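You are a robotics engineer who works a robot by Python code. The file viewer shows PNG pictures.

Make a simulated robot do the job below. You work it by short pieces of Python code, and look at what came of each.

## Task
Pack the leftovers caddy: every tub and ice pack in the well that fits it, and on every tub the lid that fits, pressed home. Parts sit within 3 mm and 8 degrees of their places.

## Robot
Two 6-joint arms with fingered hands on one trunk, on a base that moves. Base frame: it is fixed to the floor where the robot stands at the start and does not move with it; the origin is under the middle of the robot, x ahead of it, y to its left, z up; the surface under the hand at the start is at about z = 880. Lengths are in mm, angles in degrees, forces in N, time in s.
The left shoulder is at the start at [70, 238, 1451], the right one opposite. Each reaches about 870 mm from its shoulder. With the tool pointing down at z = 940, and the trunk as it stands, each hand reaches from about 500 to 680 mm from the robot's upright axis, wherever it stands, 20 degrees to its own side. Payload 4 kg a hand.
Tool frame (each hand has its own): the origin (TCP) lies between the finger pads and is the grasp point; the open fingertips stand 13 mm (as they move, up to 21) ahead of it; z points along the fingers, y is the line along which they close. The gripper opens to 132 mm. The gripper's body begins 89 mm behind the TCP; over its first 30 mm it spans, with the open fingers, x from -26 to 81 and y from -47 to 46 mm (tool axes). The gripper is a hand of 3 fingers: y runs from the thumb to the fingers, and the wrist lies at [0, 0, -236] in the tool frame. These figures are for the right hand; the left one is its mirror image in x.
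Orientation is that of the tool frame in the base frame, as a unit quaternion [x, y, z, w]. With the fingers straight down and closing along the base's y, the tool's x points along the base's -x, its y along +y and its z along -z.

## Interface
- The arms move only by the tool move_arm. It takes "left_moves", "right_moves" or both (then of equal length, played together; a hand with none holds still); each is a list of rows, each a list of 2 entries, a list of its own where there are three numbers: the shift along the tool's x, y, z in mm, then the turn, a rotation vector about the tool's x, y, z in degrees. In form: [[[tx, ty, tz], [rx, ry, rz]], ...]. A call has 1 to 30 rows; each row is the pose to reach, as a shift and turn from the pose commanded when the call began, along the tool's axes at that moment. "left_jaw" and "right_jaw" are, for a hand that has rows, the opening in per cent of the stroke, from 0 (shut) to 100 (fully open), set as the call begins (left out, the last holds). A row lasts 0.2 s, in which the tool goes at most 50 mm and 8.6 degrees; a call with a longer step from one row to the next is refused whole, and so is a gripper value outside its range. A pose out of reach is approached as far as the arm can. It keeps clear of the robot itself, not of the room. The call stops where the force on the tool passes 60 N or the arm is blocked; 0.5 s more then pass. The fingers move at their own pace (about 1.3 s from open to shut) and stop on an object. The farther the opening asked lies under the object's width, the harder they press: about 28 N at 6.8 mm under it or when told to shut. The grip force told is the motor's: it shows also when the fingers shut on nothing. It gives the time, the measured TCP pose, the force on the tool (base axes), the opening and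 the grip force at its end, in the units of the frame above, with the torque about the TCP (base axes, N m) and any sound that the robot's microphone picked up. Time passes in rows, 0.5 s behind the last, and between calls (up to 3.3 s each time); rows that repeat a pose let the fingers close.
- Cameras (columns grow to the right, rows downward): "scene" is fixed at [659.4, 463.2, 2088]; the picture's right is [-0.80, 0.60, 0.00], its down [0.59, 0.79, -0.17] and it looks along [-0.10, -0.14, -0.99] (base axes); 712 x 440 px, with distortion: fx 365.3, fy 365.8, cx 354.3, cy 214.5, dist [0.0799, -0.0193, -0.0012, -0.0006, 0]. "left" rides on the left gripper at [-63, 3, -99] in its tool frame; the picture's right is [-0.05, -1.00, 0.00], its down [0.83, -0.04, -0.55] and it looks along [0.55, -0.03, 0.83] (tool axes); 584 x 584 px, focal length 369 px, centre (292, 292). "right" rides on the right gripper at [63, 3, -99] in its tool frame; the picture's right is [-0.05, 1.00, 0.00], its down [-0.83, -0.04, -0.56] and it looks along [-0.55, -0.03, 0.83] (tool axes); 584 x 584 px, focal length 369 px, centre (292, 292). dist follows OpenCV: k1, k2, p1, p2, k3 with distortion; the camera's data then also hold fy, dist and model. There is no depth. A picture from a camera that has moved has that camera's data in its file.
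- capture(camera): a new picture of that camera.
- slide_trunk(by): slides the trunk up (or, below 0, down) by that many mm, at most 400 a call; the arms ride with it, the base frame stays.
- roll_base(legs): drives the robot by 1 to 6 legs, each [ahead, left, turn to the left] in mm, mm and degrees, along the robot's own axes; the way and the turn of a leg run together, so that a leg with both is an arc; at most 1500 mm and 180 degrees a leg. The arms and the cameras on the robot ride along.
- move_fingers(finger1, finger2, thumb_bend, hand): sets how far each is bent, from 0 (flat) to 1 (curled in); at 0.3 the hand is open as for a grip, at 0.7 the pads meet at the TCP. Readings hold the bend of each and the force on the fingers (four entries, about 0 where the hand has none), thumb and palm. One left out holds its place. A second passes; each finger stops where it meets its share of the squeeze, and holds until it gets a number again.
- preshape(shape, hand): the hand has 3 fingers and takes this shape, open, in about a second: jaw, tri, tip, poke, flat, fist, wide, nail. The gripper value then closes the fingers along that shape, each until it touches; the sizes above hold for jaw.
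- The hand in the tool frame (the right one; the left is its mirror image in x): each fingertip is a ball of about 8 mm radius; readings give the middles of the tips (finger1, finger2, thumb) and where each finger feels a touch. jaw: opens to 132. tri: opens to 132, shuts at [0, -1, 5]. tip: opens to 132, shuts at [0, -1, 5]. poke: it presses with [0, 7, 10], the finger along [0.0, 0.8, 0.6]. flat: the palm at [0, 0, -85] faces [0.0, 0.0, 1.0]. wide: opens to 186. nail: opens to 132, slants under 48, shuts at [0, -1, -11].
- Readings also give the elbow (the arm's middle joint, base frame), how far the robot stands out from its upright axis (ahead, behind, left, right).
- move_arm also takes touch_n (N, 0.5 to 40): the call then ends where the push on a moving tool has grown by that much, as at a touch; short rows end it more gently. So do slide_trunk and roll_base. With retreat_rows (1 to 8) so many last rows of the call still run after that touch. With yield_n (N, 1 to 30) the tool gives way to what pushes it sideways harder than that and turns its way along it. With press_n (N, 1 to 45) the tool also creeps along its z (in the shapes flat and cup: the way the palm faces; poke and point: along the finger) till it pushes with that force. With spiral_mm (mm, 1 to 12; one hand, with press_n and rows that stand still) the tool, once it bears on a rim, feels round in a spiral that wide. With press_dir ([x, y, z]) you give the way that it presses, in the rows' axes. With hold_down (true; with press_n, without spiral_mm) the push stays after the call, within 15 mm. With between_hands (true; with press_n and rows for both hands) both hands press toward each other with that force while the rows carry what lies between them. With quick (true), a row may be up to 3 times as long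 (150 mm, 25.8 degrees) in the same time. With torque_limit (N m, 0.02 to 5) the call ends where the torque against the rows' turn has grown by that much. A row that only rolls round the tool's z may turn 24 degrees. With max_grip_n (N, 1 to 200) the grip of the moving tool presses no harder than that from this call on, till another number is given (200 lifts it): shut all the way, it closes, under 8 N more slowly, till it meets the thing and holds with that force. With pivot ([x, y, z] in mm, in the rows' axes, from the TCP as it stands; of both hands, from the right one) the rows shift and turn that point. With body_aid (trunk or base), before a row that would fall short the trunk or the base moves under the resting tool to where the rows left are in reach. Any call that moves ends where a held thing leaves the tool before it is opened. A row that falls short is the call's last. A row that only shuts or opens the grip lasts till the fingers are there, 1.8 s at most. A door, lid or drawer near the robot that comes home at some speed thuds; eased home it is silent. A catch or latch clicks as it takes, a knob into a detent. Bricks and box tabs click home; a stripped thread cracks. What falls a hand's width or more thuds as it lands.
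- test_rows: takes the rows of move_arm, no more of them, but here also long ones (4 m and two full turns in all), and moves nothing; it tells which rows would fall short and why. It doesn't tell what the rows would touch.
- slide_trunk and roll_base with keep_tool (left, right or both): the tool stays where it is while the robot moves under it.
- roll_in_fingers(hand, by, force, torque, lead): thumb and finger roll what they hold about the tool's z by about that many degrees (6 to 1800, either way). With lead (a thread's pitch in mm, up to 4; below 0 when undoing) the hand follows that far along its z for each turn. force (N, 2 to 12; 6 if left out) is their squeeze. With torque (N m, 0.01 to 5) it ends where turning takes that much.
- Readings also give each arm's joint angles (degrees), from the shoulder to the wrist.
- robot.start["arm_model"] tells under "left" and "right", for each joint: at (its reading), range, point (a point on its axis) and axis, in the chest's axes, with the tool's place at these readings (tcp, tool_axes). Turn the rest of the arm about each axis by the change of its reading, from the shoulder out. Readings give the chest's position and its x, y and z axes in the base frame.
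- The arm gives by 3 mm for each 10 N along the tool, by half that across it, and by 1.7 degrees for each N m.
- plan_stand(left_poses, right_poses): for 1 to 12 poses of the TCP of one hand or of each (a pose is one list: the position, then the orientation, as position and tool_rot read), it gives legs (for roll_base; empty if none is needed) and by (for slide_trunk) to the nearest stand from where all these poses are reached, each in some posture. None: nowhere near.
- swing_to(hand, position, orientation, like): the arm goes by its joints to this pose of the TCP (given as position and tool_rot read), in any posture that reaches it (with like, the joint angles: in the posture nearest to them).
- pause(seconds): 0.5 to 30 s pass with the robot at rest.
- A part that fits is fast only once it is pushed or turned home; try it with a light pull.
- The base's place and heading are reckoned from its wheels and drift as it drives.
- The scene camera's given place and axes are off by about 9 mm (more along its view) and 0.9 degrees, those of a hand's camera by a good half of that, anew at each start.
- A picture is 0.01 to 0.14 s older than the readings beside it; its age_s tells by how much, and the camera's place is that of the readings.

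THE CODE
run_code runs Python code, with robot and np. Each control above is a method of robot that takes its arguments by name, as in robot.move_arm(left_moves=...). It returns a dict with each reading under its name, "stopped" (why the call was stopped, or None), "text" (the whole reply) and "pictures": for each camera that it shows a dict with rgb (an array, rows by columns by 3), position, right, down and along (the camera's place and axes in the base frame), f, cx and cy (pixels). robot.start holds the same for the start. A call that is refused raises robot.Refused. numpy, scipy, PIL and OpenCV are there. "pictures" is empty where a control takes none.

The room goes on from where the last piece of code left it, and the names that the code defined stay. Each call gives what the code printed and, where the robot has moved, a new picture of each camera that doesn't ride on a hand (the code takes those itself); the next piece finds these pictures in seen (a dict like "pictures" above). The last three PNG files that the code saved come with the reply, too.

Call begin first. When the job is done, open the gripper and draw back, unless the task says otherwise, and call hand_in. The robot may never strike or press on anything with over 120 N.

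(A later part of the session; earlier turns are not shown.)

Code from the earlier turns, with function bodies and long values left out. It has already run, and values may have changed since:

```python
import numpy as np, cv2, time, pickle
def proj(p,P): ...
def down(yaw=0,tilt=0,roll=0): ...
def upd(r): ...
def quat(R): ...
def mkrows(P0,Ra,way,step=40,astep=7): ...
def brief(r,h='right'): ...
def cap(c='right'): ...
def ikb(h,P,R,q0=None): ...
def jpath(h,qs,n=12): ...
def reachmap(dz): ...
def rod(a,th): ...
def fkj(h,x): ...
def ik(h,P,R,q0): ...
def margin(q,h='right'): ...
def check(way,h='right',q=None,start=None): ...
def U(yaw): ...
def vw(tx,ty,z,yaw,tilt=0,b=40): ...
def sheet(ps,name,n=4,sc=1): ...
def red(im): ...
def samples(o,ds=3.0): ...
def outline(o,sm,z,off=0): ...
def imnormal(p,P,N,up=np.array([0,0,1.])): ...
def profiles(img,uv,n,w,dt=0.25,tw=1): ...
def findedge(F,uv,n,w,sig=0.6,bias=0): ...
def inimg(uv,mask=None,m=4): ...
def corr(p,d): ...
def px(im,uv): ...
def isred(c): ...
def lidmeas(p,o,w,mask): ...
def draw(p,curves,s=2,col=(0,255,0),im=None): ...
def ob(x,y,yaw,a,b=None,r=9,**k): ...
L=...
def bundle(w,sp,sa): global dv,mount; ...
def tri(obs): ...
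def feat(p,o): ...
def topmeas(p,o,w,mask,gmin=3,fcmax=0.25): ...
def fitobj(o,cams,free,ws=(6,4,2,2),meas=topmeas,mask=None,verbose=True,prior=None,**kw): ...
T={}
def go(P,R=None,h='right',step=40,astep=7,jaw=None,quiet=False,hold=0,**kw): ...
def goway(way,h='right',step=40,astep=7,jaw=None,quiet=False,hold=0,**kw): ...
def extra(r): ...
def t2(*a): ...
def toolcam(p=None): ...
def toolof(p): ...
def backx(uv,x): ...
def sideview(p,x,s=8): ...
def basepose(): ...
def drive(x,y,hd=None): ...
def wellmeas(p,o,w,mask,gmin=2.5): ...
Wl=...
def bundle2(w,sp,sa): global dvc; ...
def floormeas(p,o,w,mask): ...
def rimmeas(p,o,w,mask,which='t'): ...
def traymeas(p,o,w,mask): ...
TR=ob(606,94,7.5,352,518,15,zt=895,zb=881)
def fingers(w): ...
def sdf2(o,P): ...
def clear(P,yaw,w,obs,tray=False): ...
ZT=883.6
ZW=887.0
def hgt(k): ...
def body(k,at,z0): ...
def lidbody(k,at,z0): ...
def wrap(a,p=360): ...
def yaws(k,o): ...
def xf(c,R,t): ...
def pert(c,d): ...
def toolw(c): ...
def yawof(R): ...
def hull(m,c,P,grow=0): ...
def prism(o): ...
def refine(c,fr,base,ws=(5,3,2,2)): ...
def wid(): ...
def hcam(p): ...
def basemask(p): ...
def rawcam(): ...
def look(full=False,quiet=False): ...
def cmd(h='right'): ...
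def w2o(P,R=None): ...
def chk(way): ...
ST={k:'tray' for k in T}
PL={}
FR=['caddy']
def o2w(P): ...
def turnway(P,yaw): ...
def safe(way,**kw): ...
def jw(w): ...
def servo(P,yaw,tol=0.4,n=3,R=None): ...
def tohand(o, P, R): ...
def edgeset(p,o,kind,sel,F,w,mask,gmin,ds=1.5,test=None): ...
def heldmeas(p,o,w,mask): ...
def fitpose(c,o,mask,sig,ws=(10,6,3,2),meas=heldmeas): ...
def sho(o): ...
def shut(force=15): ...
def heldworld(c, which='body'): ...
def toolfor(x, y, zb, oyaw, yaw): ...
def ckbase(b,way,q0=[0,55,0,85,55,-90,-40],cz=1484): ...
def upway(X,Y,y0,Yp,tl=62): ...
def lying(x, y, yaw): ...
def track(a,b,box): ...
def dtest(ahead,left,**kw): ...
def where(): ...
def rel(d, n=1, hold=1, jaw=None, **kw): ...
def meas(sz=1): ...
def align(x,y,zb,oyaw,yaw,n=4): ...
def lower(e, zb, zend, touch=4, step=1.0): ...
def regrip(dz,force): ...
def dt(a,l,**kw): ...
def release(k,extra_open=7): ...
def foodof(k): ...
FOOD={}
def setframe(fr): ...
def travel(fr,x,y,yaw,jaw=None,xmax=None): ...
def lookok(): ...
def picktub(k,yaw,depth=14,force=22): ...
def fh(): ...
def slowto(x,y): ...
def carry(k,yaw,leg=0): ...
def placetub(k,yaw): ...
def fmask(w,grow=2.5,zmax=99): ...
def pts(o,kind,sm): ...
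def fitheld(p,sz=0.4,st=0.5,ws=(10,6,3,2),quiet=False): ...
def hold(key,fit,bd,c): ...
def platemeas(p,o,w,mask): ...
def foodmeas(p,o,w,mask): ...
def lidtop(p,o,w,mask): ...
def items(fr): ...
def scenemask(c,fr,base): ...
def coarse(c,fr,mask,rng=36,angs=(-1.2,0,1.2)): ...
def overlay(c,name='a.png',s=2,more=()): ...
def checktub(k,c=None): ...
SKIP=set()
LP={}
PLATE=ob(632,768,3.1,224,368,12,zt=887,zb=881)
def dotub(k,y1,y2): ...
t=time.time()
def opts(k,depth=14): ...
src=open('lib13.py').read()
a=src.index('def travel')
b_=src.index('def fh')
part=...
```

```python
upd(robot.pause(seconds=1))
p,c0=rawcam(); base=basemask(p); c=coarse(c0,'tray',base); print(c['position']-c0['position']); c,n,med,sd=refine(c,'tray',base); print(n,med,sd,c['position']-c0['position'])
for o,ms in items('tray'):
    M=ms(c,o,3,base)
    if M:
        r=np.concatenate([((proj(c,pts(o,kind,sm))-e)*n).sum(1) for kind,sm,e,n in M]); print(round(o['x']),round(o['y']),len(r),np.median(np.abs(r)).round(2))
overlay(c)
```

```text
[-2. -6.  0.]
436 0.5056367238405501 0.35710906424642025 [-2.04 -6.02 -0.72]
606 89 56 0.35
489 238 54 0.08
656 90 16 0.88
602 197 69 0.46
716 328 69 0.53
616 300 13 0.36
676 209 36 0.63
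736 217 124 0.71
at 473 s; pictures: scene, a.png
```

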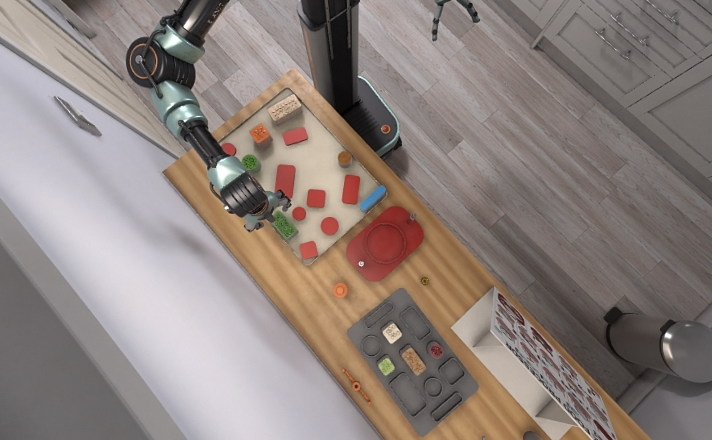

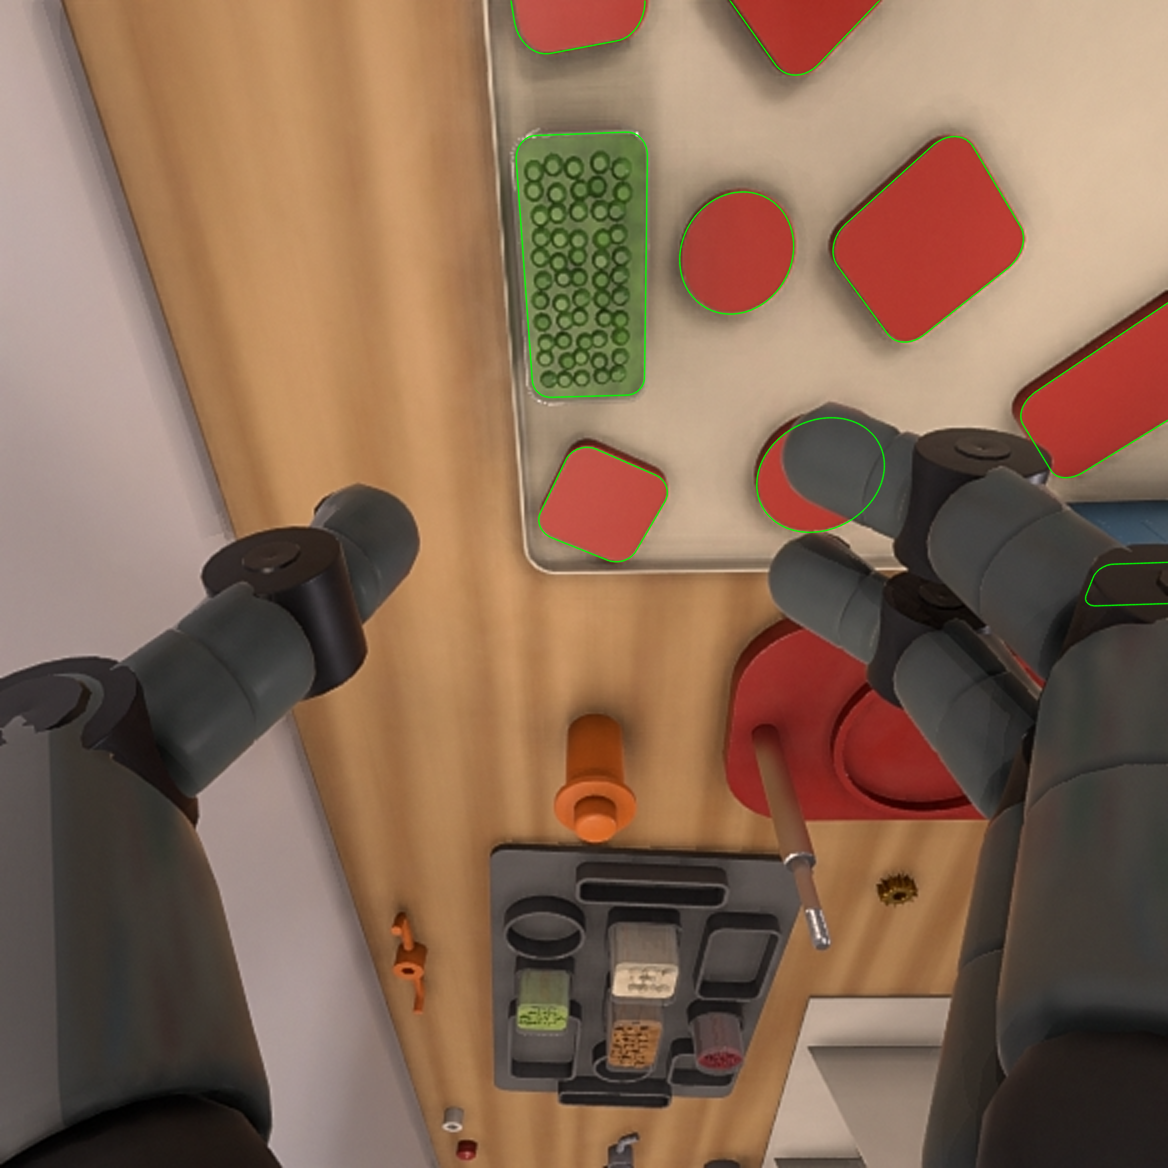

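```python
ST['rM']='x'; c=look(True); ST['rM']='tray'; c1=c
T['rM'].update(a=89.2,b=44.2)
o=T['rM']; ST['rM']='x'
safe([([o['x']-30,o['y']-10,1010],down(60))],quiet=True,hold=1,jaw=100); c2=look()
safe([([o['x']-20,o['y']+20,1010],down(140))],quiet=True,hold=1); c3=look(); ST['rM']='tray'
fitobj(o,[c1,c2,c3],['x','y','zt','yaw','a','b'],ws=(5,3,2),mask=fmask(132)|fmask(59))
q=dict(o,a=92,b=47,r=8,zt=929.6); fitobj(q,[c1,c2,c3],['x','y','zt'],ws=(3,2,1.5),meas=rimmeas,mask=fmask(132)|fmask(59))
overlay(c3)
```

```text
look n 315 med 0.08 sd 0.24 tool [ 733.22  222.59 1110.38] yaw 99.09 tilt [-0.2  -0.04] shift [-0.86 -5.24 -0.58] -0.02 
look n 274 med 0.10 sd 0.12 tool [ 705.09  206.82 1009.65] yaw 59.82 tilt [-0.04 -0.27] shift [-0.11 -0.15  0.39] -0.07 
look n 461 med 0.08 sd 0.11 tool [ 716.72  238.58 1010.69] yaw 140.43 tilt [-0.06  0.28] shift [0.28 1.44 0.58] 0.07 
{'x': 737.32, 'y': 218.76, 'zt': 925.26, 'yaw': 98.44, 'a': 89.32, 'b': 44.29} n 333 med 0.14 in 0.99
{'x': 737.29, 'y': 218.69, 'zt': 929.46} n 169 med 0.13 in 0.95
at 477 s; pictures: scene, a.png
```

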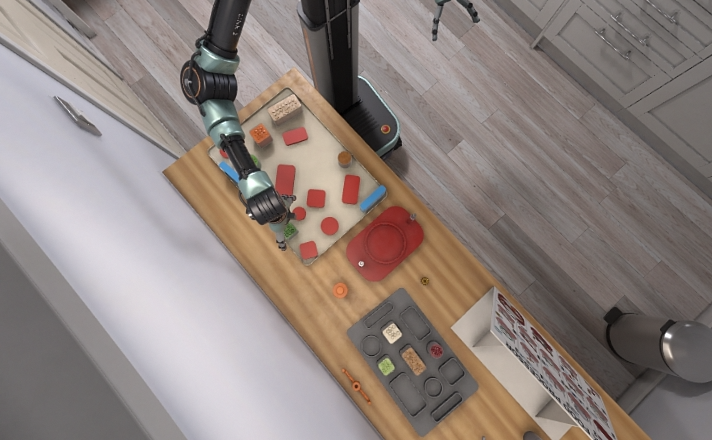

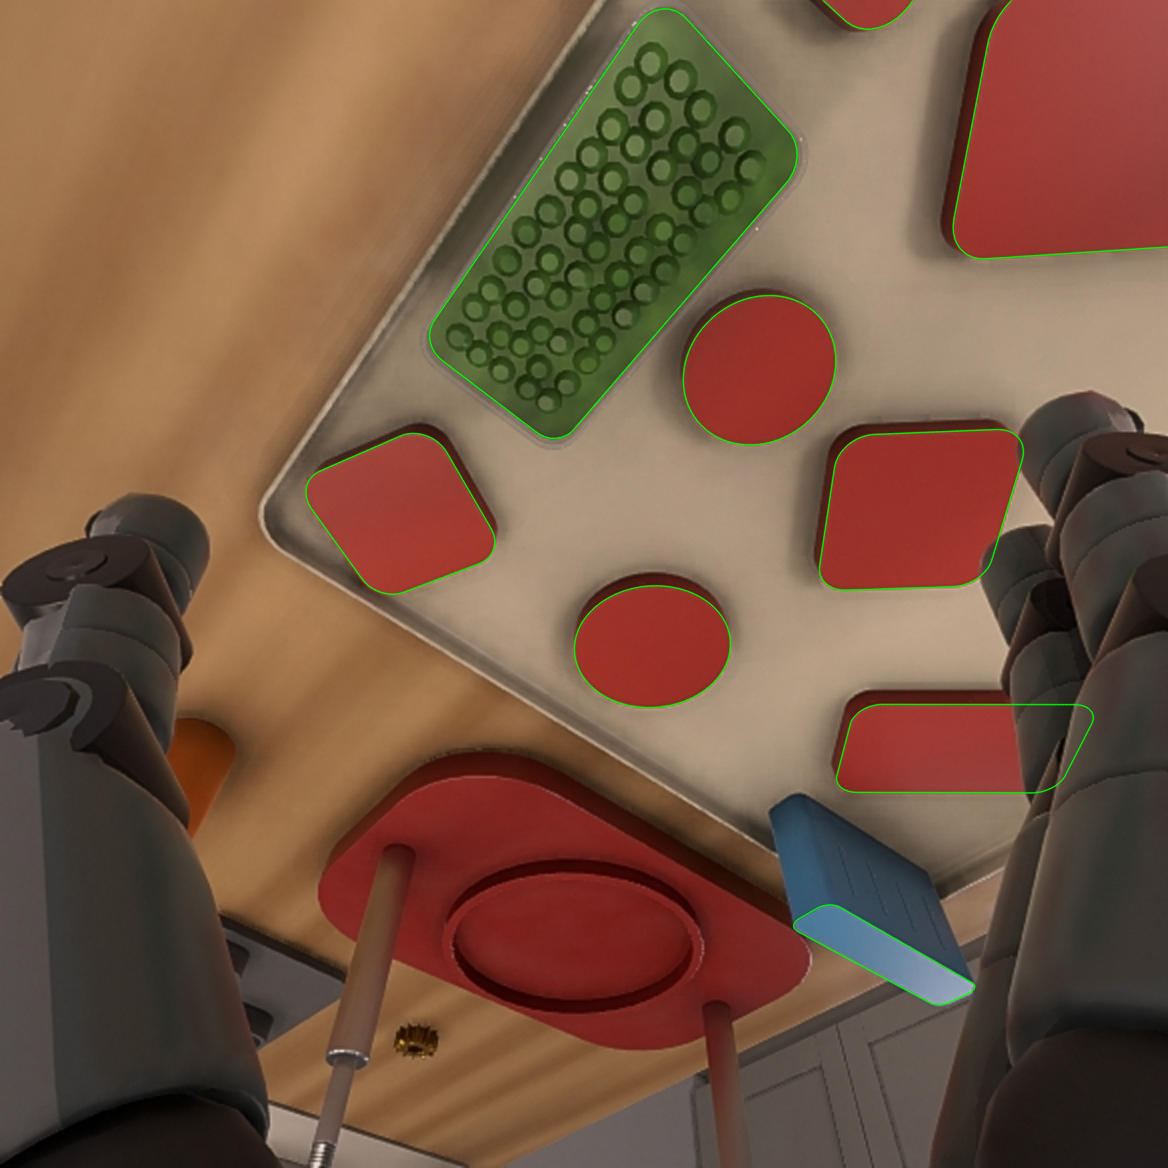

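```python
dotub('rM',T['rM']['yaw'],93)
```

```text
look n 429 med 0.08 sd 0.17 tool [ 736.31  229.9  1110.83] yaw 98.41 tilt [-0.06 -0.  ] shift [-0.03 -0.58 -0.38] -0.01 
  hover err [ 0.19  0.6  -0.22]
  at grip err [-2.05  0.67 -2.26]
  at grip err [0.16 0.68 1.01]
  shape x 737.26 y 218.91 zt 925.26 yaw 98.35 tx 0.00 ty 0.00 a 88.96 b 44.29 167 0.08
right P [751.3 160.  916.6] ypr [94.94  0.    0.  ] F [0.7, -0.1, 0.5] T [0.02, 0.06, -0.03] w 42.0 g 21.7 stop None
   fingers [10.1, 10.5, 0.1, 0.0, 20.7, 0.0] [[12.0, 28.6, 5.2], [-11.7, 28.7, 4.7], [-0.1, -28.4, 3.3]]
    pred x -0.62 y 0.28 zt 8.66 yaw -0.01 tx -0.06 ty 0.10
    held x -0.75 y 0.32 zt 9.17 yaw -0.07 tx -0.30 ty 0.17 n 167 med 0.08 42.0 [10.1, 10.5] 20.7
    held x -0.65 y 0.39 zt 9.00 yaw -0.03 tx -0.49 ty 0.44 n 165 med 0.08 41.6 [10.1, 10.3] 20.4
    held x -0.65 y 0.40 zt 9.00 yaw -0.07 tx -0.67 ty 0.58 n 167 med 0.11 41.6 [10.1, 10.4] 20.5
  drove to [510.18 336.39 986.56] base [-39.1, -89.5, 87.8]
    held x -0.74 y 0.38 zt 9.07 yaw -0.06 tx -0.59 ty 0.26 n 167 med 0.09 41.6 [10.0, 10.6] 20.6
  drove to [498.49 335.62 988.13] base [-53.8, -94.9, 87.4]
    held x -0.75 y 0.37 zt 9.08 yaw -0.05 tx -0.53 ty 0.29 n 167 med 0.08 41.6 [10.0, 10.7] 20.6
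  drove to [496.3  542.55 987.09] base [-39.9, 129.4, 87.2]
    held x -1.15 y -0.35 zt 9.06 yaw -0.16 tx -0.30 ty -0.75 n 168 med 0.10 41.6 [9.4, 11.4] 20.8
  drove to [563.76 687.36 986.85] base [31.9, 271.0, 87.0]
    held x -1.01 y -0.55 zt 9.17 yaw -0.04 tx 0.27 ty -0.34 n 167 med 0.08 41.9 [10.4, 10.6] 21.0
look n 274 med 0.11 sd 0.09 tool [556.12 697.89 986.4 ] yaw 92.15 tilt [-0.1  -0.08] shift [-7.64 10.54 -0.45] 0.40 
  align [-0.62 -1.28  0.6 ] yaw 0.13 tilt [0.   0.11]
  sample [-0.47  0.26  2.39] mean [-0.24  0.13  1.49]
  sample [ 0.28  0.38 -0.41] mean [ 0.09  0.13 -0.54]
  sample [0.85 0.98 1.13] mean [0.21 0.25 0.73]
  lower: stopped True F [0.3, -2.0, 0.3] T [0.05, -0.04, -0.03] []
  down at [ 0.62  1.1  12.13] tilt [-0.15 -1.86]
  align [ 0.21 -0.59  1.2 ] yaw -0.40 tilt [-0.06  0.02]
  align [ 0.14  0.05 -0.96] yaw 0.10 tilt [0.07 0.06]
  sample [ 0.13 -0.05  0.64] mean [ 0.07 -0.03  0.62]
  sample [ 0.2  -0.22  0.47] mean [ 0.07 -0.07 -0.24]
  sample [ 0.55 -0.21  1.1 ] mean [ 0.14 -0.05  0.72]
  lower: stopped True F [0.6, 0.8, -0.5] T [0.0, -0.02, 0.0] []
  down at [0.24 0.73 0.56] tilt [-0.14  0.16]
  opened 54.3 [0.0, 0.0, 0.0, 0.0, 0.0, 0.0]
  seated rM dx 0.01 dy 0.53 dz 0.81 dyaw 0.17 n 168 med 0.25
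at 526 s; pictures: scene, b.png, a.png
```

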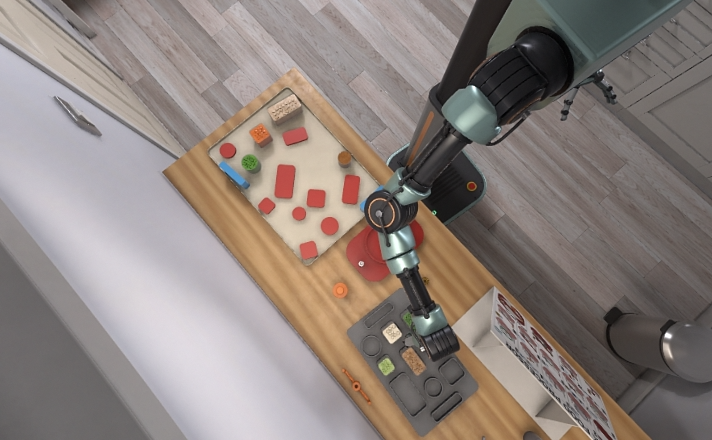

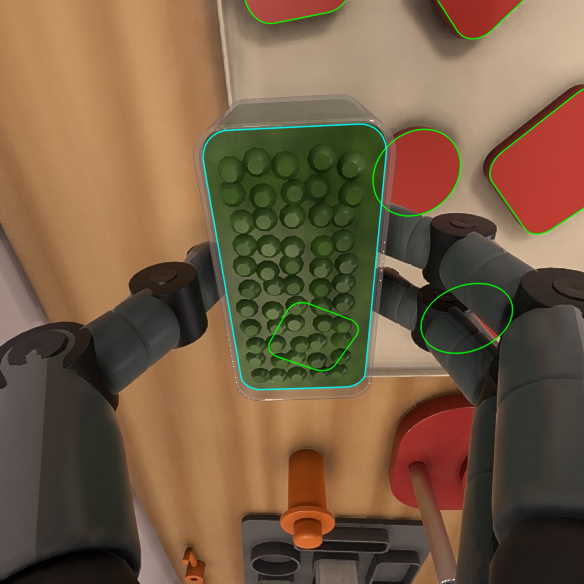

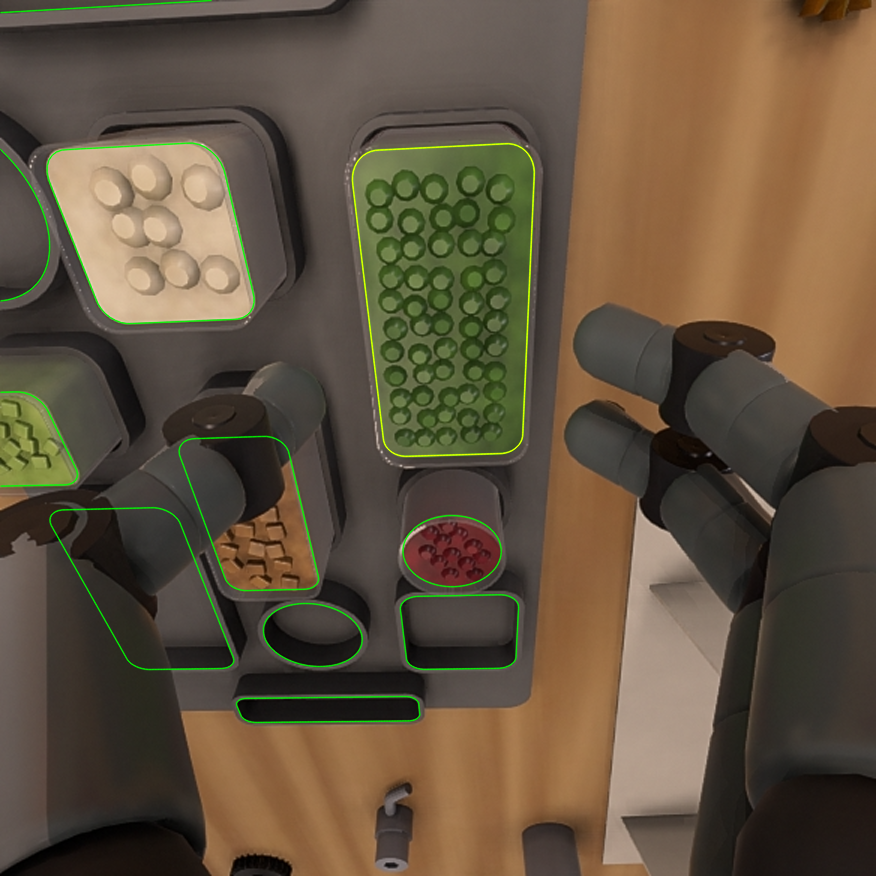

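```python
opts('sL'); dotub('sL',T['sL']['yaw'],93)
```

```text
sL pick [(3.1, 35.7), (93.1, 4.5), (-86.9, 10.5)] place [(3, 10.0), (93, 50.7), (-87, 41.6)]
base [79.4, -531.2, 86.4] stop None
look n 432 med 0.12 sd 0.18 tool [ 640.43  -87.76 1111.77] yaw 3.05 tilt [-0.05  0.14] shift [-1.43 -3.09 -0.2 ] 0.61 
  hover err [ 0.98 -0.65 -0.48]
  at grip err [ 0.26  0.14 -0.21]
  shape x 636.90 y -79.44 zt 928.98 yaw 3.06 tx 0.00 ty 0.00 a 51.03 b 51.16 85 0.08
right P [ 635.5 -139.8  920.5] ypr [-1.15  0.12  0.11] F [0.2, 0.1, -0.3] T [0.02, 0.01, 0.0] w 48.5 g 21.9 stop None
   fingers [10.3, 10.7, 0.0, 0.0, 21.1, 0.0] [[11.3, 33.4, 5.0], [-11.9, 33.1, 4.6], [-0.4, -31.9, 4.0]]
    pred x -0.30 y -0.16 zt 9.59 yaw -0.01 tx 0.03 ty -0.05
    held x -0.57 y 0.44 zt 9.68 yaw -0.13 tx -0.19 ty -0.15 n 93 med 0.07 48.5 [10.3, 10.7] 21.1
    held x -0.51 y 0.46 zt 9.63 yaw -0.12 tx -0.22 ty -0.06 n 93 med 0.07 48.5 [10.4, 10.7] 21.0
    held x -0.51 y 0.49 zt 9.67 yaw -0.17 tx -0.33 ty -0.09 n 93 med 0.08 48.5 [10.4, 10.6] 21.1
  drove to [507.45 349.   990.05] base [-16.2, -87.3, 86.2]
    held x -0.66 y 0.37 zt 9.78 yaw -0.21 tx -0.34 ty -0.33 n 94 med 0.06 48.3 [10.0, 11.6] 21.8
  drove to [496.94 347.39 989.74] base [-28.8, -85.6, 86.3]
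    held x -0.64 y 0.37 zt 9.77 yaw -0.20 tx -0.33 ty -0.33 n 94 med 0.06 48.3 [10.1, 11.6] 21.7
  drove to [500.35 533.27 990.52] base [-10.0, 115.9, 85.8]
    held x -0.73 y 0.38 zt 9.80 yaw -0.27 tx -0.52 ty -0.37 n 94 med 0.06 48.3 [10.0, 11.6] 21.7
  drove to [565.22 655.89 992.21] base [58.7, 233.6, 85.6]
    held x -0.85 y 0.36 zt 9.89 yaw -0.22 tx -0.39 ty -0.57 n 93 med 0.05 48.3 [10.0, 11.6] 21.7
  drove to [553.18 858.95 991.19] base [67.2, 441.2, 85.3]
    held x -0.81 y 0.35 zt 9.85 yaw -0.18 tx -0.25 ty -0.44 n 94 med 0.06 48.3 [10.0, 11.7] 21.7
look n 161 med 0.08 sd 0.13 tool [538.64 878.83 990.92] yaw 92.76 tilt [ 0.04 -0.26] shift [-14.54  19.88  -0.27] 0.57 
  align [-0.01 -0.15  0.27] yaw -0.07 tilt [0.51 0.19]
  align [-0.14  1.02  0.24] yaw -0.04 tilt [-0.22  0.05]
  sample [-0.3   0.41 -0.11] mean [-0.15  0.2   0.25]
  sample [-0.31  0.15 -0.39] mean [-0.1   0.05 -0.53]
  sample [-0.31  0.06 -0.43] mean [-0.08  0.01  0.34]
  lower: stopped True F [-0.6, 0.7, -0.4] T [0.04, -0.03, -0.03] []
  down at [ 0.34 -0.32  0.75] tilt [0.05 0.06]
  opened 60.4 [0.1, 0.0, 0.1, 0.0, 0.0, 0.1]
  seated sL dx 0.50 dy 0.05 dz 1.39 dyaw -0.04 n 98 med 0.51
at 585 s; pictures: scene, b.png, a.png
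```

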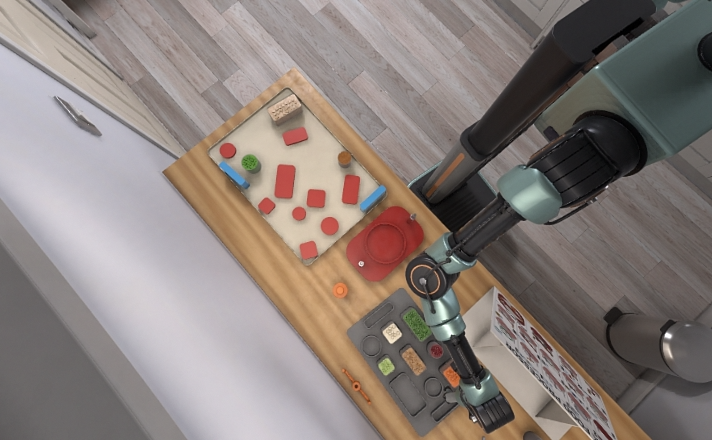

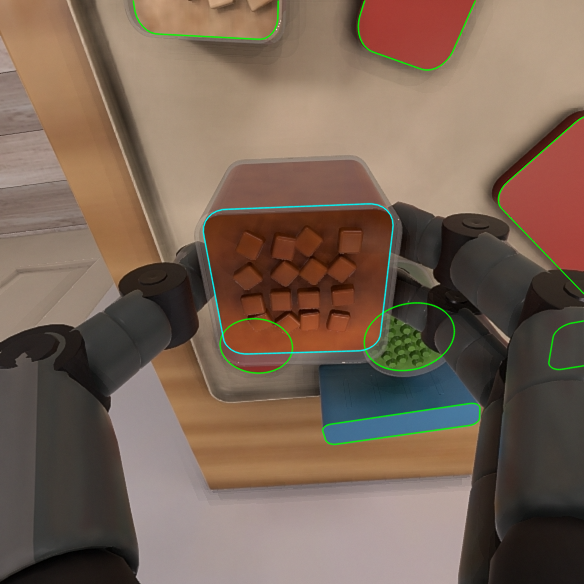

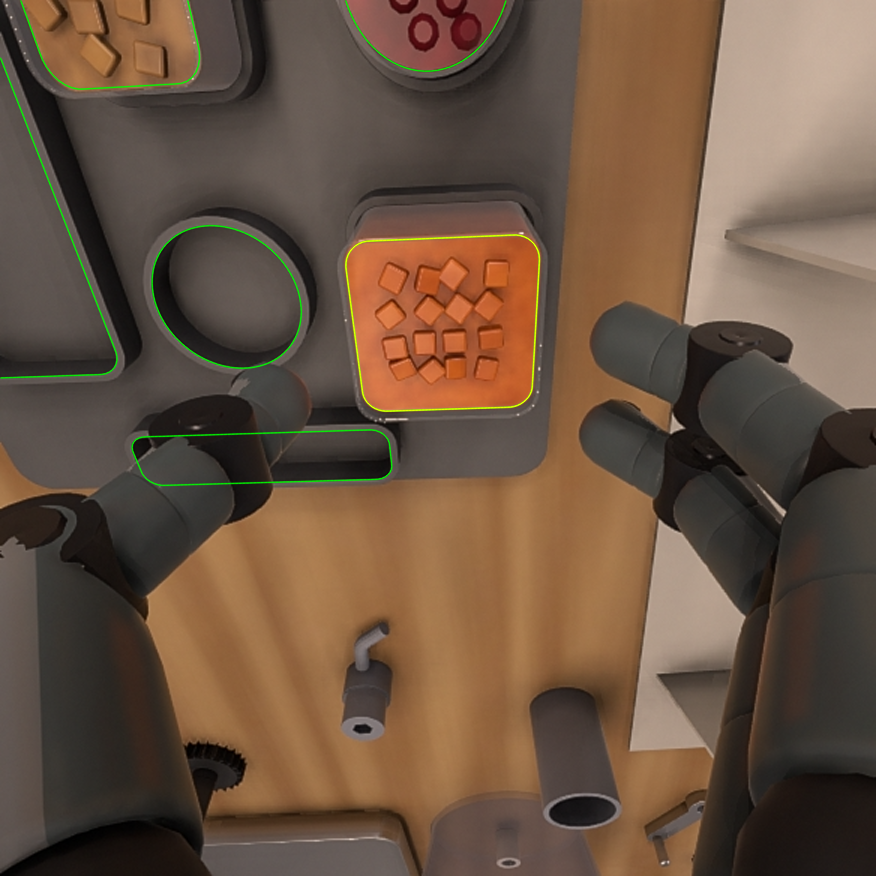

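```python
def carry(k,yaw,leg=0):
    w=Wl[k]
    if leg<1:
        safe(turnway(cmd()[0],yaw),quiet=True,hold=1); look(quiet=True); slowto(497,345)
    if leg<2:
        if abs(cmd()[0][0]-497)>10: slowto(497,cmd()[0][1])
        setframe('caddy'); slowto(499,540)
    if leg<3:
        if w['y']>760:
            slowto(max(w['x'],585),690); look(True)
        slowto(w['x'],w['y']-(5 if w['y']>760 else 8))
    c=look(True)
    if not c['good']: overlay(c); raise RuntimeError('localisation')
    if np.hypot(*(cmd()[0][:2]-[w['x'],w['y']]))>22: slowto(w['x'],w['y']); c=look(True)
    return c
opts('cM'); dotub('cM',0,3)
```

```text
cM pick [(-150.0, 14.7), (-135.0, 10.1), (-120.0, 8.8), (-105.0, 9.0), (-90.0, 9.5), (-75.0, 9.5), (-60.0, 9.0), (-45.0, 8.8), (-30.0, 10.0), (-15.0, 12.4), (0.0, 12.1), (15.0, 12.8), (30.0, 8.7), (45.0, 8.1), (60.0, 8.6), (75.0, 8.1), (90.0, 8.3), (105.0, 8.3), (120.0, 8.1), (135.0, 8.6), (150.0, 8.1)] place [(-87, -4.2), (-45, 7.4), (3, 11.9), (45, -1.1), (93, -9.0)]
base [-91.5, -297.1, 84.0] stop None
look n 840 med 0.09 sd 0.11 tool [ 463.56  119.01 1113.52] yaw -0.94 tilt [-0.13  0.11] shift [-4.56 -1.87  0.38] 0.52 
  hover err [ 0.14 -1.03 -0.01]
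  at grip err [-0.09 -0.85 -0.08]
  shape x 450.90 y 145.43 zt 927.49 yaw 0.00 tx 0.00 ty 0.00 a 43.91 b 44.00 61 0.08
right P [476.3  78.8 915.1] ypr [-5.5  -0.12 -0.11] F [-0.2, 0.0, 0.5] T [0.02, 0.02, -0.02] w 39.9 g 21.2 stop None
   fingers [10.2, 10.3, 0.0, 0.1, 20.2, 0.1] [[12.1, 28.4, 5.4], [-11.6, 27.5, 4.7], [-0.1, -28.8, 4.0]]
    pred x 0.17 y 2.00 zt 11.98 yaw 0.02 tx 0.16 ty 0.12
    held x 0.33 y 1.95 zt 12.44 yaw 0.02 tx -0.60 ty 0.62 n 67 med 0.11 39.9 [10.2, 10.3] 20.2
    held x 0.34 y 1.93 zt 12.48 yaw 0.02 tx -0.68 ty 0.76 n 67 med 0.10 39.9 [10.3, 10.3] 20.3
    held x 0.37 y 1.92 zt 12.50 yaw 0.02 tx -0.48 ty 0.91 n 67 med 0.10 39.9 [10.3, 10.4] 20.2
  drove to [500.5  340.3  987.39] base [-24.2, -104.2, 83.7]
    held x 0.45 y 1.88 zt 12.49 yaw 0.02 tx -0.23 ty 0.97 n 59 med 0.13 39.9 [10.4, 10.4] 20.2
  drove to [500.2  537.11 988.19] base [-2.5, 104.9, 83.6]
    held x 0.27 y 1.33 zt 12.46 yaw 0.02 tx -0.07 ty 0.55 n 66 med 0.08 39.5 [10.2, 10.2] 20.0
  drove to [624.65 687.69 987.82] base [133.4, 243.1, 83.7]
    held x 0.33 y 1.34 zt 12.43 yaw 0.02 tx -0.52 ty 0.55 n 65 med 0.13 39.5 [10.2, 10.3] 20.0
look n 281 med 0.17 sd 0.09 tool [623.14 702.06 986.99] yaw 2.62 tilt [ 0.05 -0.04] shift [-1.51 14.37 -0.83] 0.18 
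  drove to [627.3  862.79 987.35] base [152.8, 403.9, 83.5]
    held x 0.33 y 1.33 zt 12.37 yaw 0.02 tx -0.33 ty 0.42 n 65 med 0.10 39.5 [10.2, 10.3] 19.9
look n 226 med 0.16 sd 0.09 tool [625.14 867.62 987.12] yaw 2.66 tilt [ 0.14 -0.1 ] shift [-2.16  4.83 -0.22] 0.20 
  align [-1.35  0.64 -0.7 ] yaw 0.00 tilt [0.08 0.32]
look n 215 med 0.39 sd 0.13 tool [625.22 866.77 936.75] yaw 3.22 tilt [-0.13 -0.17] shift [0.15 0.2  0.83] -0.03 BAD
Traceback (most recent call last):
  File "code71", line 17, in <module>
    opts('cM'); dotub('cM',0,3)
                ~~~~~^^^^^^^^^^
  File "code64", line 3, in dotub
    c=picktub(k,y1); overlay(c,'b.png',1); carry(k,y2); placetub(k,y2)
                                                        ~~~~~~~~^^^^^^
RuntimeError: localisation
at 625 s; pictures: scene, b.png, a.png
```

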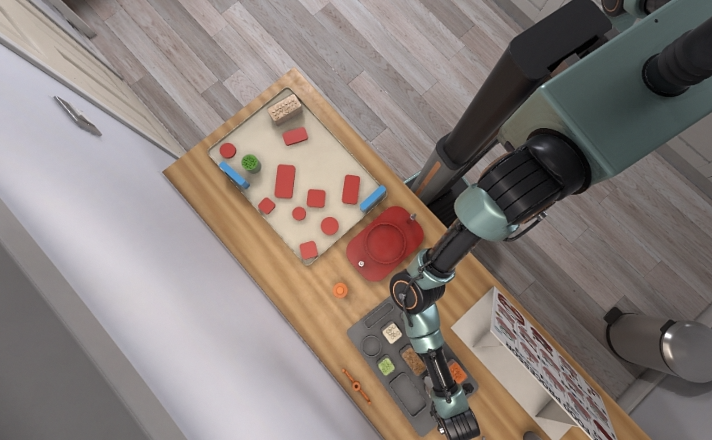

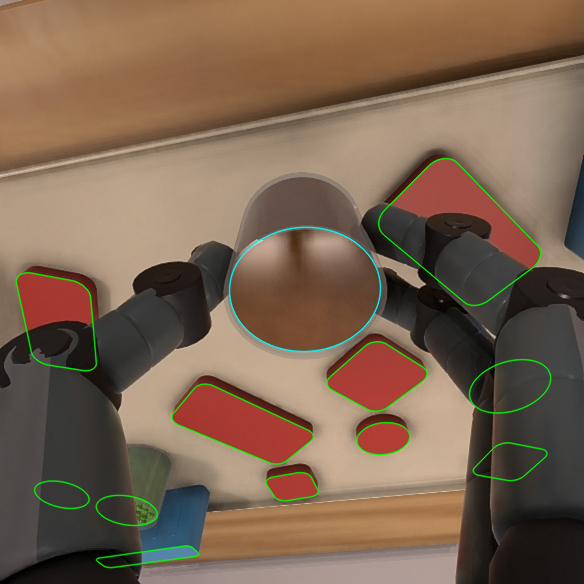

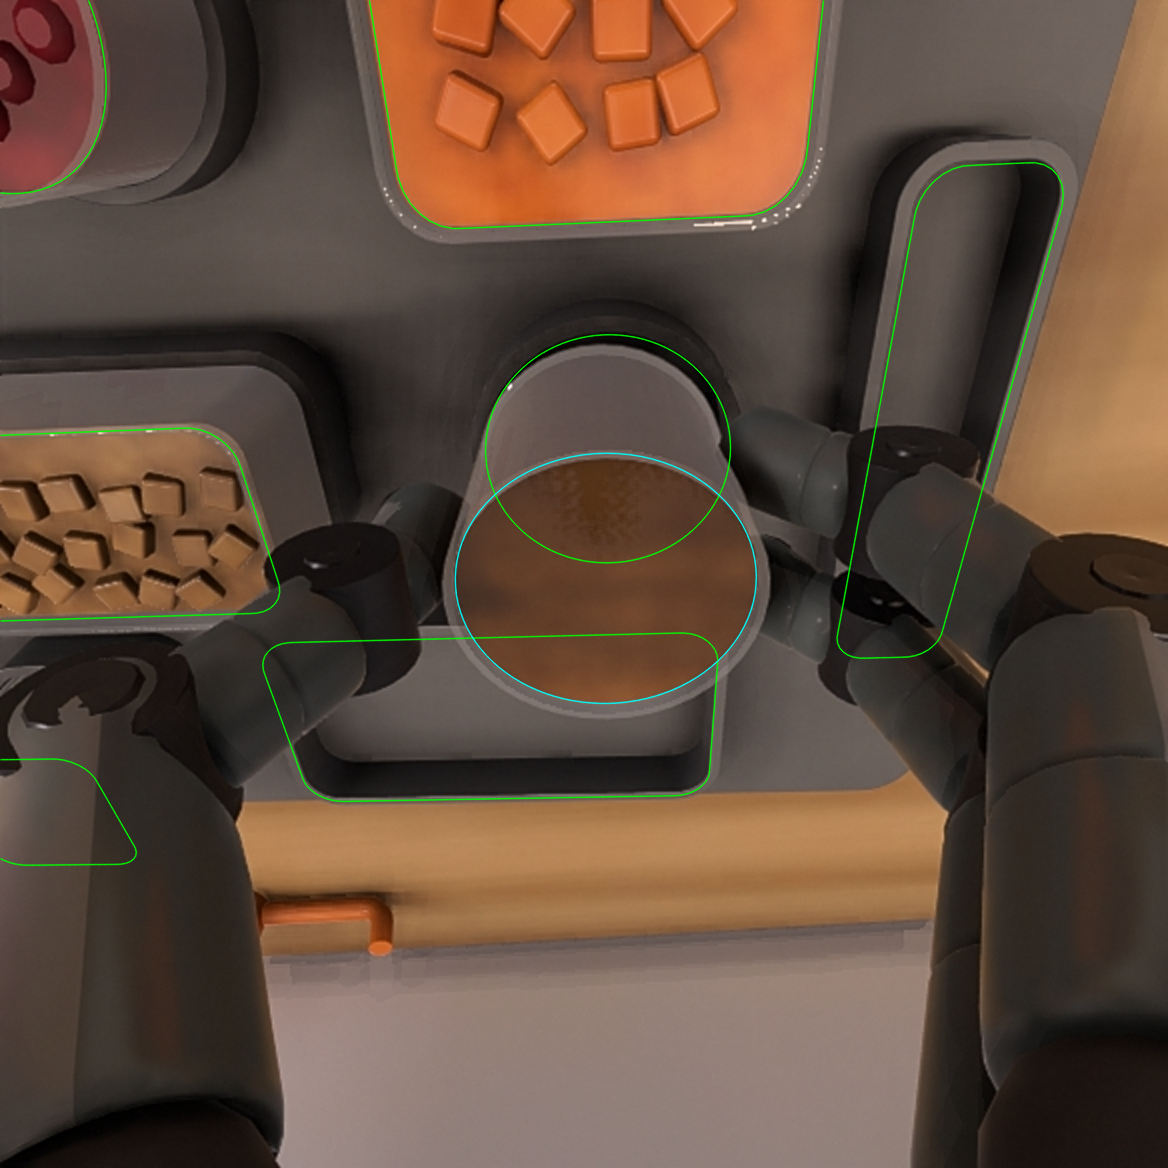

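```python
ZW=887.7
for j in PL: PL[j].update(zb=ZW,zt=ZW+hgt(j))
USEFOOD=[False]
def items(fr):
    if fr=='caddy':
        out=[(o,wellmeas) for o in Wl.values()]+[(PLATE,platemeas)]
        if USEFOOD[0]: out+=[(foodof(k),foodmeas) for k in PL if ST.get('L'+k)!='caddy' and k not in SKIP]+[(LP[k],lidtop) for k in LP if k not in SKIP]
        return out
    return [(TR,traymeas)]+[(L[k],lidmeas) for k in L if ST['L'+k]=='tray' and 'L'+k not in SKIP]+[(T[k],topmeas) for k in T if ST[k]=='tray']
_look=look
def look(full=False,quiet=False):
    if FR[0]=='caddy' and full and not USEFOOD[0]:
        USEFOOD[0]=True
        try: _look(True,quiet)
        finally: USEFOOD[0]=False
        return _look(False,quiet)
    return _look(full,quiet)
def seat(k,yaw):
    w=Wl[k]
    for i in range(3):
        c,e=align(w['x'],w['y'],904,w['yaw'],yaw)
        r=lower(e,904,885); c,B,ya,up=meas(); print('  down at',B-[w['x'],w['y'],ZW],'tilt',np.degrees(up[:2]))
        if B[2]<ZW+2: break
        rel([0,0,904-B[2]],n=2); meas()
    else: overlay(c); raise RuntimeError('not seated')
    c,o=release(k); overlay(c,more=[pts(o,'t',samples(o,1))],s=1.5)
def placetub(k,yaw):
    w=Wl[k]; P,R=toolfor(w['x'],w['y'],953,w['yaw'],yaw); safe([(P,R)],quiet=True,step=15,astep=4,hold=1); meas()
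    P,R=toolfor(w['x'],w['y'],920,w['yaw'],yaw); safe([(P,R)],quiet=True,step=6,hold=1,touch_n=5); meas(); seat(k,yaw)
c=look(); seat('cM',3)
```

```text
look n 124 med 0.15 sd 0.10 tool [625.4  866.61 936.95] yaw 3.16 tilt [-0.16 -0.13] shift [0.34 0.04 1.03] -0.09 
  align [ 0.76 -0.86 -0.56] yaw 0.00 tilt [-0.1  -0.15]
  sample [0.45 0.44 0.53] mean [0.22 0.22 0.56]
  sample [ 0.32  0.15 -0.59] mean [ 0.11  0.05 -0.6 ]
  sample [ 0.04 -0.23  0.32] mean [ 0.01 -0.06  0.53]
  lower: stopped True F [-0.6, 0.1, -0.1] T [0.0, -0.02, -0.02] []
  down at [ 0.13  0.46 -0.63] tilt [-0.15 -0.04]
  opened 53.2 [0.0, 0.1, 0.1, 0.0, 0.0, 0.0]
  seated cM dx -0.10 dy 0.35 dz 0.25 dyaw 0.00 n 73 med 0.07
at 637 s; pictures: scene, a.png
```

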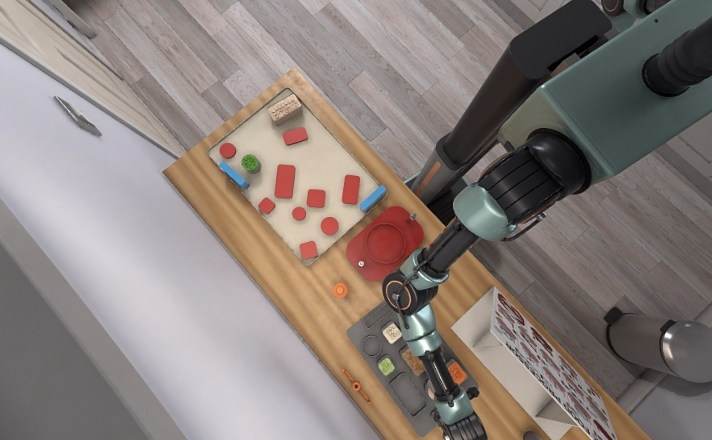

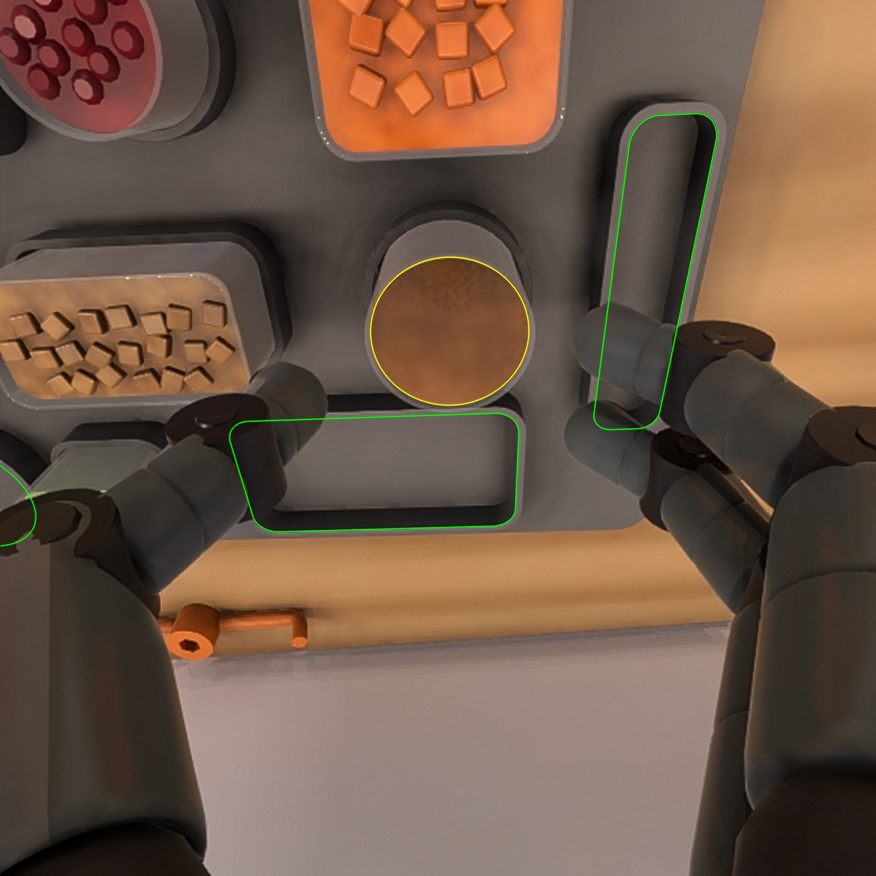

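```python
def refit_foods(cams,keys=None):
    mk=fmask(132)
    for k in (keys or PL):
        o=foodof(k); o0=dict(o); free=['x','y','zt','a']+([] if o['round'] else ['b','yaw'])
        r=fitobj(o,cams,free,ws=(4,2,2),mask=mk,verbose=False)
        if r is None or len(r)<100: print(k,'few'); continue
        print(k,'n',len(r),'med %.2f'%np.median(np.abs(r)),'d',np.array([o[f]-o0[f] for f in free]),'off well %.2f %.2f %.2f'%(o['x']-Wl[k]['x'],o['y']-Wl[k]['y'],0 if o['round'] else wrap(o['yaw']-3.07,90)))
        PL[k].update(x=o['x'],y=o['y'],yaw=o['yaw']); FOOD[k].update(a=o['a'],b=o['b'],up=PL[k]['zt']-o['zt'])
rel([0,0,60],n=3,jaw=100); VS=[]
way=[vw(640,850,1040,-90,0,20),vw(630,830,1040,-45,0,30),vw(630,800,1040,10,0,20),vw(630,790,1040,90,0,20)]
print(chk(way))
for P,R in way: safe(turnway(P,yawof(R)),quiet=True,hold=1); VS.append(look())
refit_foods(VS); USEFOOD[0]=True; c=look(); overlay(c)
```

```text
[(22, [8, 49, 82, 48, -93, 83]), (22, [2, 51, 91, 51, -93, 45]), (28, [-17, 67, 101, 65, -78, -1]), (-99, [-42, 96, 102, 85, -48, -75])]
look n 294 med 0.07 sd 0.13 tool [ 641.85  869.78 1040.72] yaw -90.12 tilt [-0.18  0.1 ] shift [-0.63 -1.11 -1.56] -0.05 
look n 348 med 0.06 sd 0.13 tool [ 608.03  851.02 1039.08] yaw -44.55 tilt [-0.03  0.02] shift [ 0.49 -0.21  0.03] -0.00 
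look n 315 med 0.06 sd 0.17 tool [ 609.96  794.83 1042.21] yaw 9.96 tilt [ 0.14 -0.01] shift [ 0.48  0.3  -1.22] 0.11 
Traceback (most recent call last):
  File "code73", line 13, in <module>
    for P,R in way: safe(turnway(P,yawof(R)),quiet=True,hold=1); VS.append(look())
                    ~~~~^^^^^^^^^^^^^^^^^^^^^^^^^^^^^^^^^^^^^^^
RuntimeError: reach [(42, [-24, 75, 101, 71, -70, -39]), (-99, [-35, 88, 101, 80, -57, -77])]
at 645 s; pictures: scene
```

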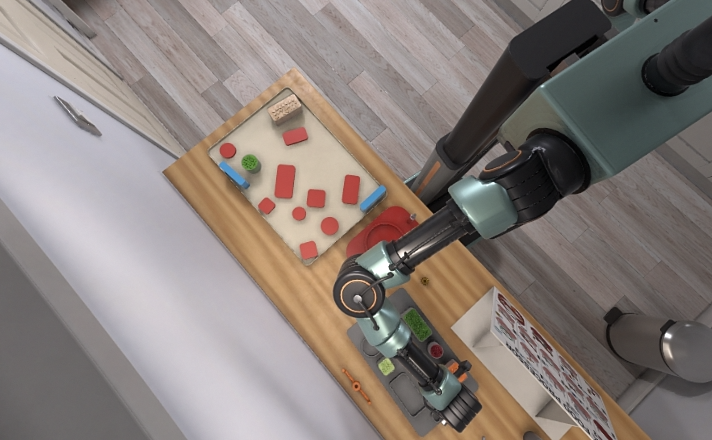

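```python
travel('caddy',630,700,90)
for P,R in [vw(630,720,1040,90,0,20),vw(630,720,1040,0,0,30),vw(630,720,1030,-90,0,20)]: safe(turnway(P,yawof(R)),quiet=True,hold=1); VS.append(look())
refit_foods(VS); USEFOOD[0]=True; c=look(); overlay(c)
```

```text
right P [ 698.9  709.1 1073.3] ypr [ 4.24  0.   -0.11] F [0.5, 1.0, -0.1] T [0.03, 0.01, 0.03] w 131.4 g 0.0 stop None
   > right hand out of reach, approached as far as the arm can: row 2 (row 2: the arm can't take that pose from this posture; short by 9.0 mm and 0.0 degrees)
Traceback (most recent call last):
  File "code74", line 2, in <module>
    travel('caddy',630,700,90)
    ~~~~~~^^^^^^^^^^^^^^^^^^^^
RuntimeError: move ended early
at 646 s; pictures: scene
```

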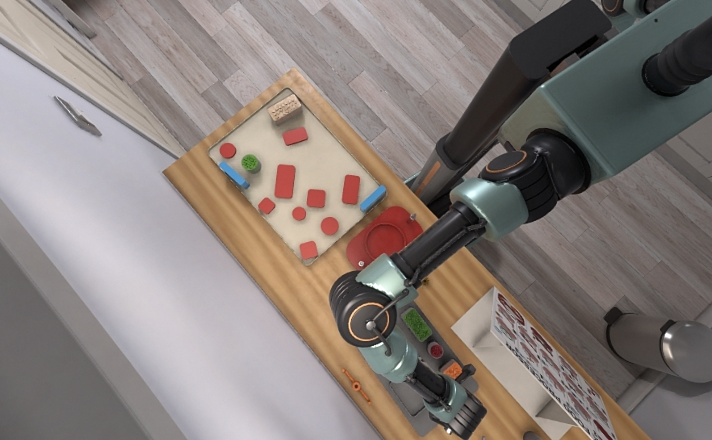

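```python
P,R=cmd(); r=go(P+[0,55,-10],R)
travel('caddy',630,700,90)
for P,R in [vw(630,730,1040,90,0,20),vw(630,720,1040,0,0,30),vw(630,720,1030,-90,0,20)]: safe(turnway(P,yawof(R)),quiet=True,hold=1); VS.append(look())
refit_foods(VS); USEFOOD[0]=True; c=look(); overlay(c)
```

```text
right P [ 705.9  762.5 1061.4] ypr [ 4.24  0.01 -0.23] F [0.0, 0.7, 0.0] T [0.03, 0.0, 0.01] w 131.4 g 0.0 stop None
base [152.0, 246.7, 85.0] stop None
look n 804 med 0.11 sd 0.13 tool [ 633.46  701.4  1111.92] yaw 91.77 tilt [-0.02  0.12] shift [-2.29 -0.56  0.39] 0.01 
look n 318 med 0.05 sd 0.23 tool [ 633.38  701.2  1111.97] yaw 91.78 tilt [0.01 0.13] shift [-0.09 -0.21  0.43] 0.00 
look n 289 med 0.05 sd 0.14 tool [ 631.2   710.22 1039.77] yaw 89.99 tilt [-0.12 -0.08] shift [ 0.86 -0.46  0.06] -0.02 
look n 335 med 0.05 sd 0.16 tool [ 597.86  721.59 1039.43] yaw -0.14 tilt [0.13 0.16] shift [0.25 0.81 0.66] 0.03 
look n 238 med 0.05 sd 0.15 tool [ 631.4   737.67 1030.34] yaw -90.11 tilt [-0.  -0.4] shift [-1.19  0.15 -0.8 ] -0.01 
rS n 487 med 0.10 d [ 0.1   0.24 -0.9   0.6   0.41  0.03] off well 0.11 0.75 0.26
cS n 282 med 0.16 d [-0.02 -0.13 -0.43  0.04] off well 0.74 0.30 0.00
sM n 356 med 0.07 d [ 0.01 -0.27 -0.41  0.46  0.41  0.03] off well 0.20 0.74 0.28
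sS n 256 med 0.10 d [ 0.04  0.29 -0.66  0.51  0.19  0.11] off well 0.19 -0.64 -0.39
rM n 461 med 0.15 d [ 0.06 -0.04 -0.46  0.57  0.21  0.02] off well 0.07 0.49 0.17
sL n 327 med 0.14 d [ 0.07 -0.1  -0.45  0.35  0.39 -0.04] off well 0.57 -0.05 -0.03
cM n 235 med 0.07 d [ 0.3  -0.02 -0.74  0.42] off well 0.20 0.33 0.00
look n 558 med 0.07 sd 0.06 tool [ 631.42  737.69 1030.35] yaw -90.11 tilt [-0.01 -0.4 ] shift [ 0.02  0.02 -0.79] -0.00
at 661 s; pictures: scene, a.png
```

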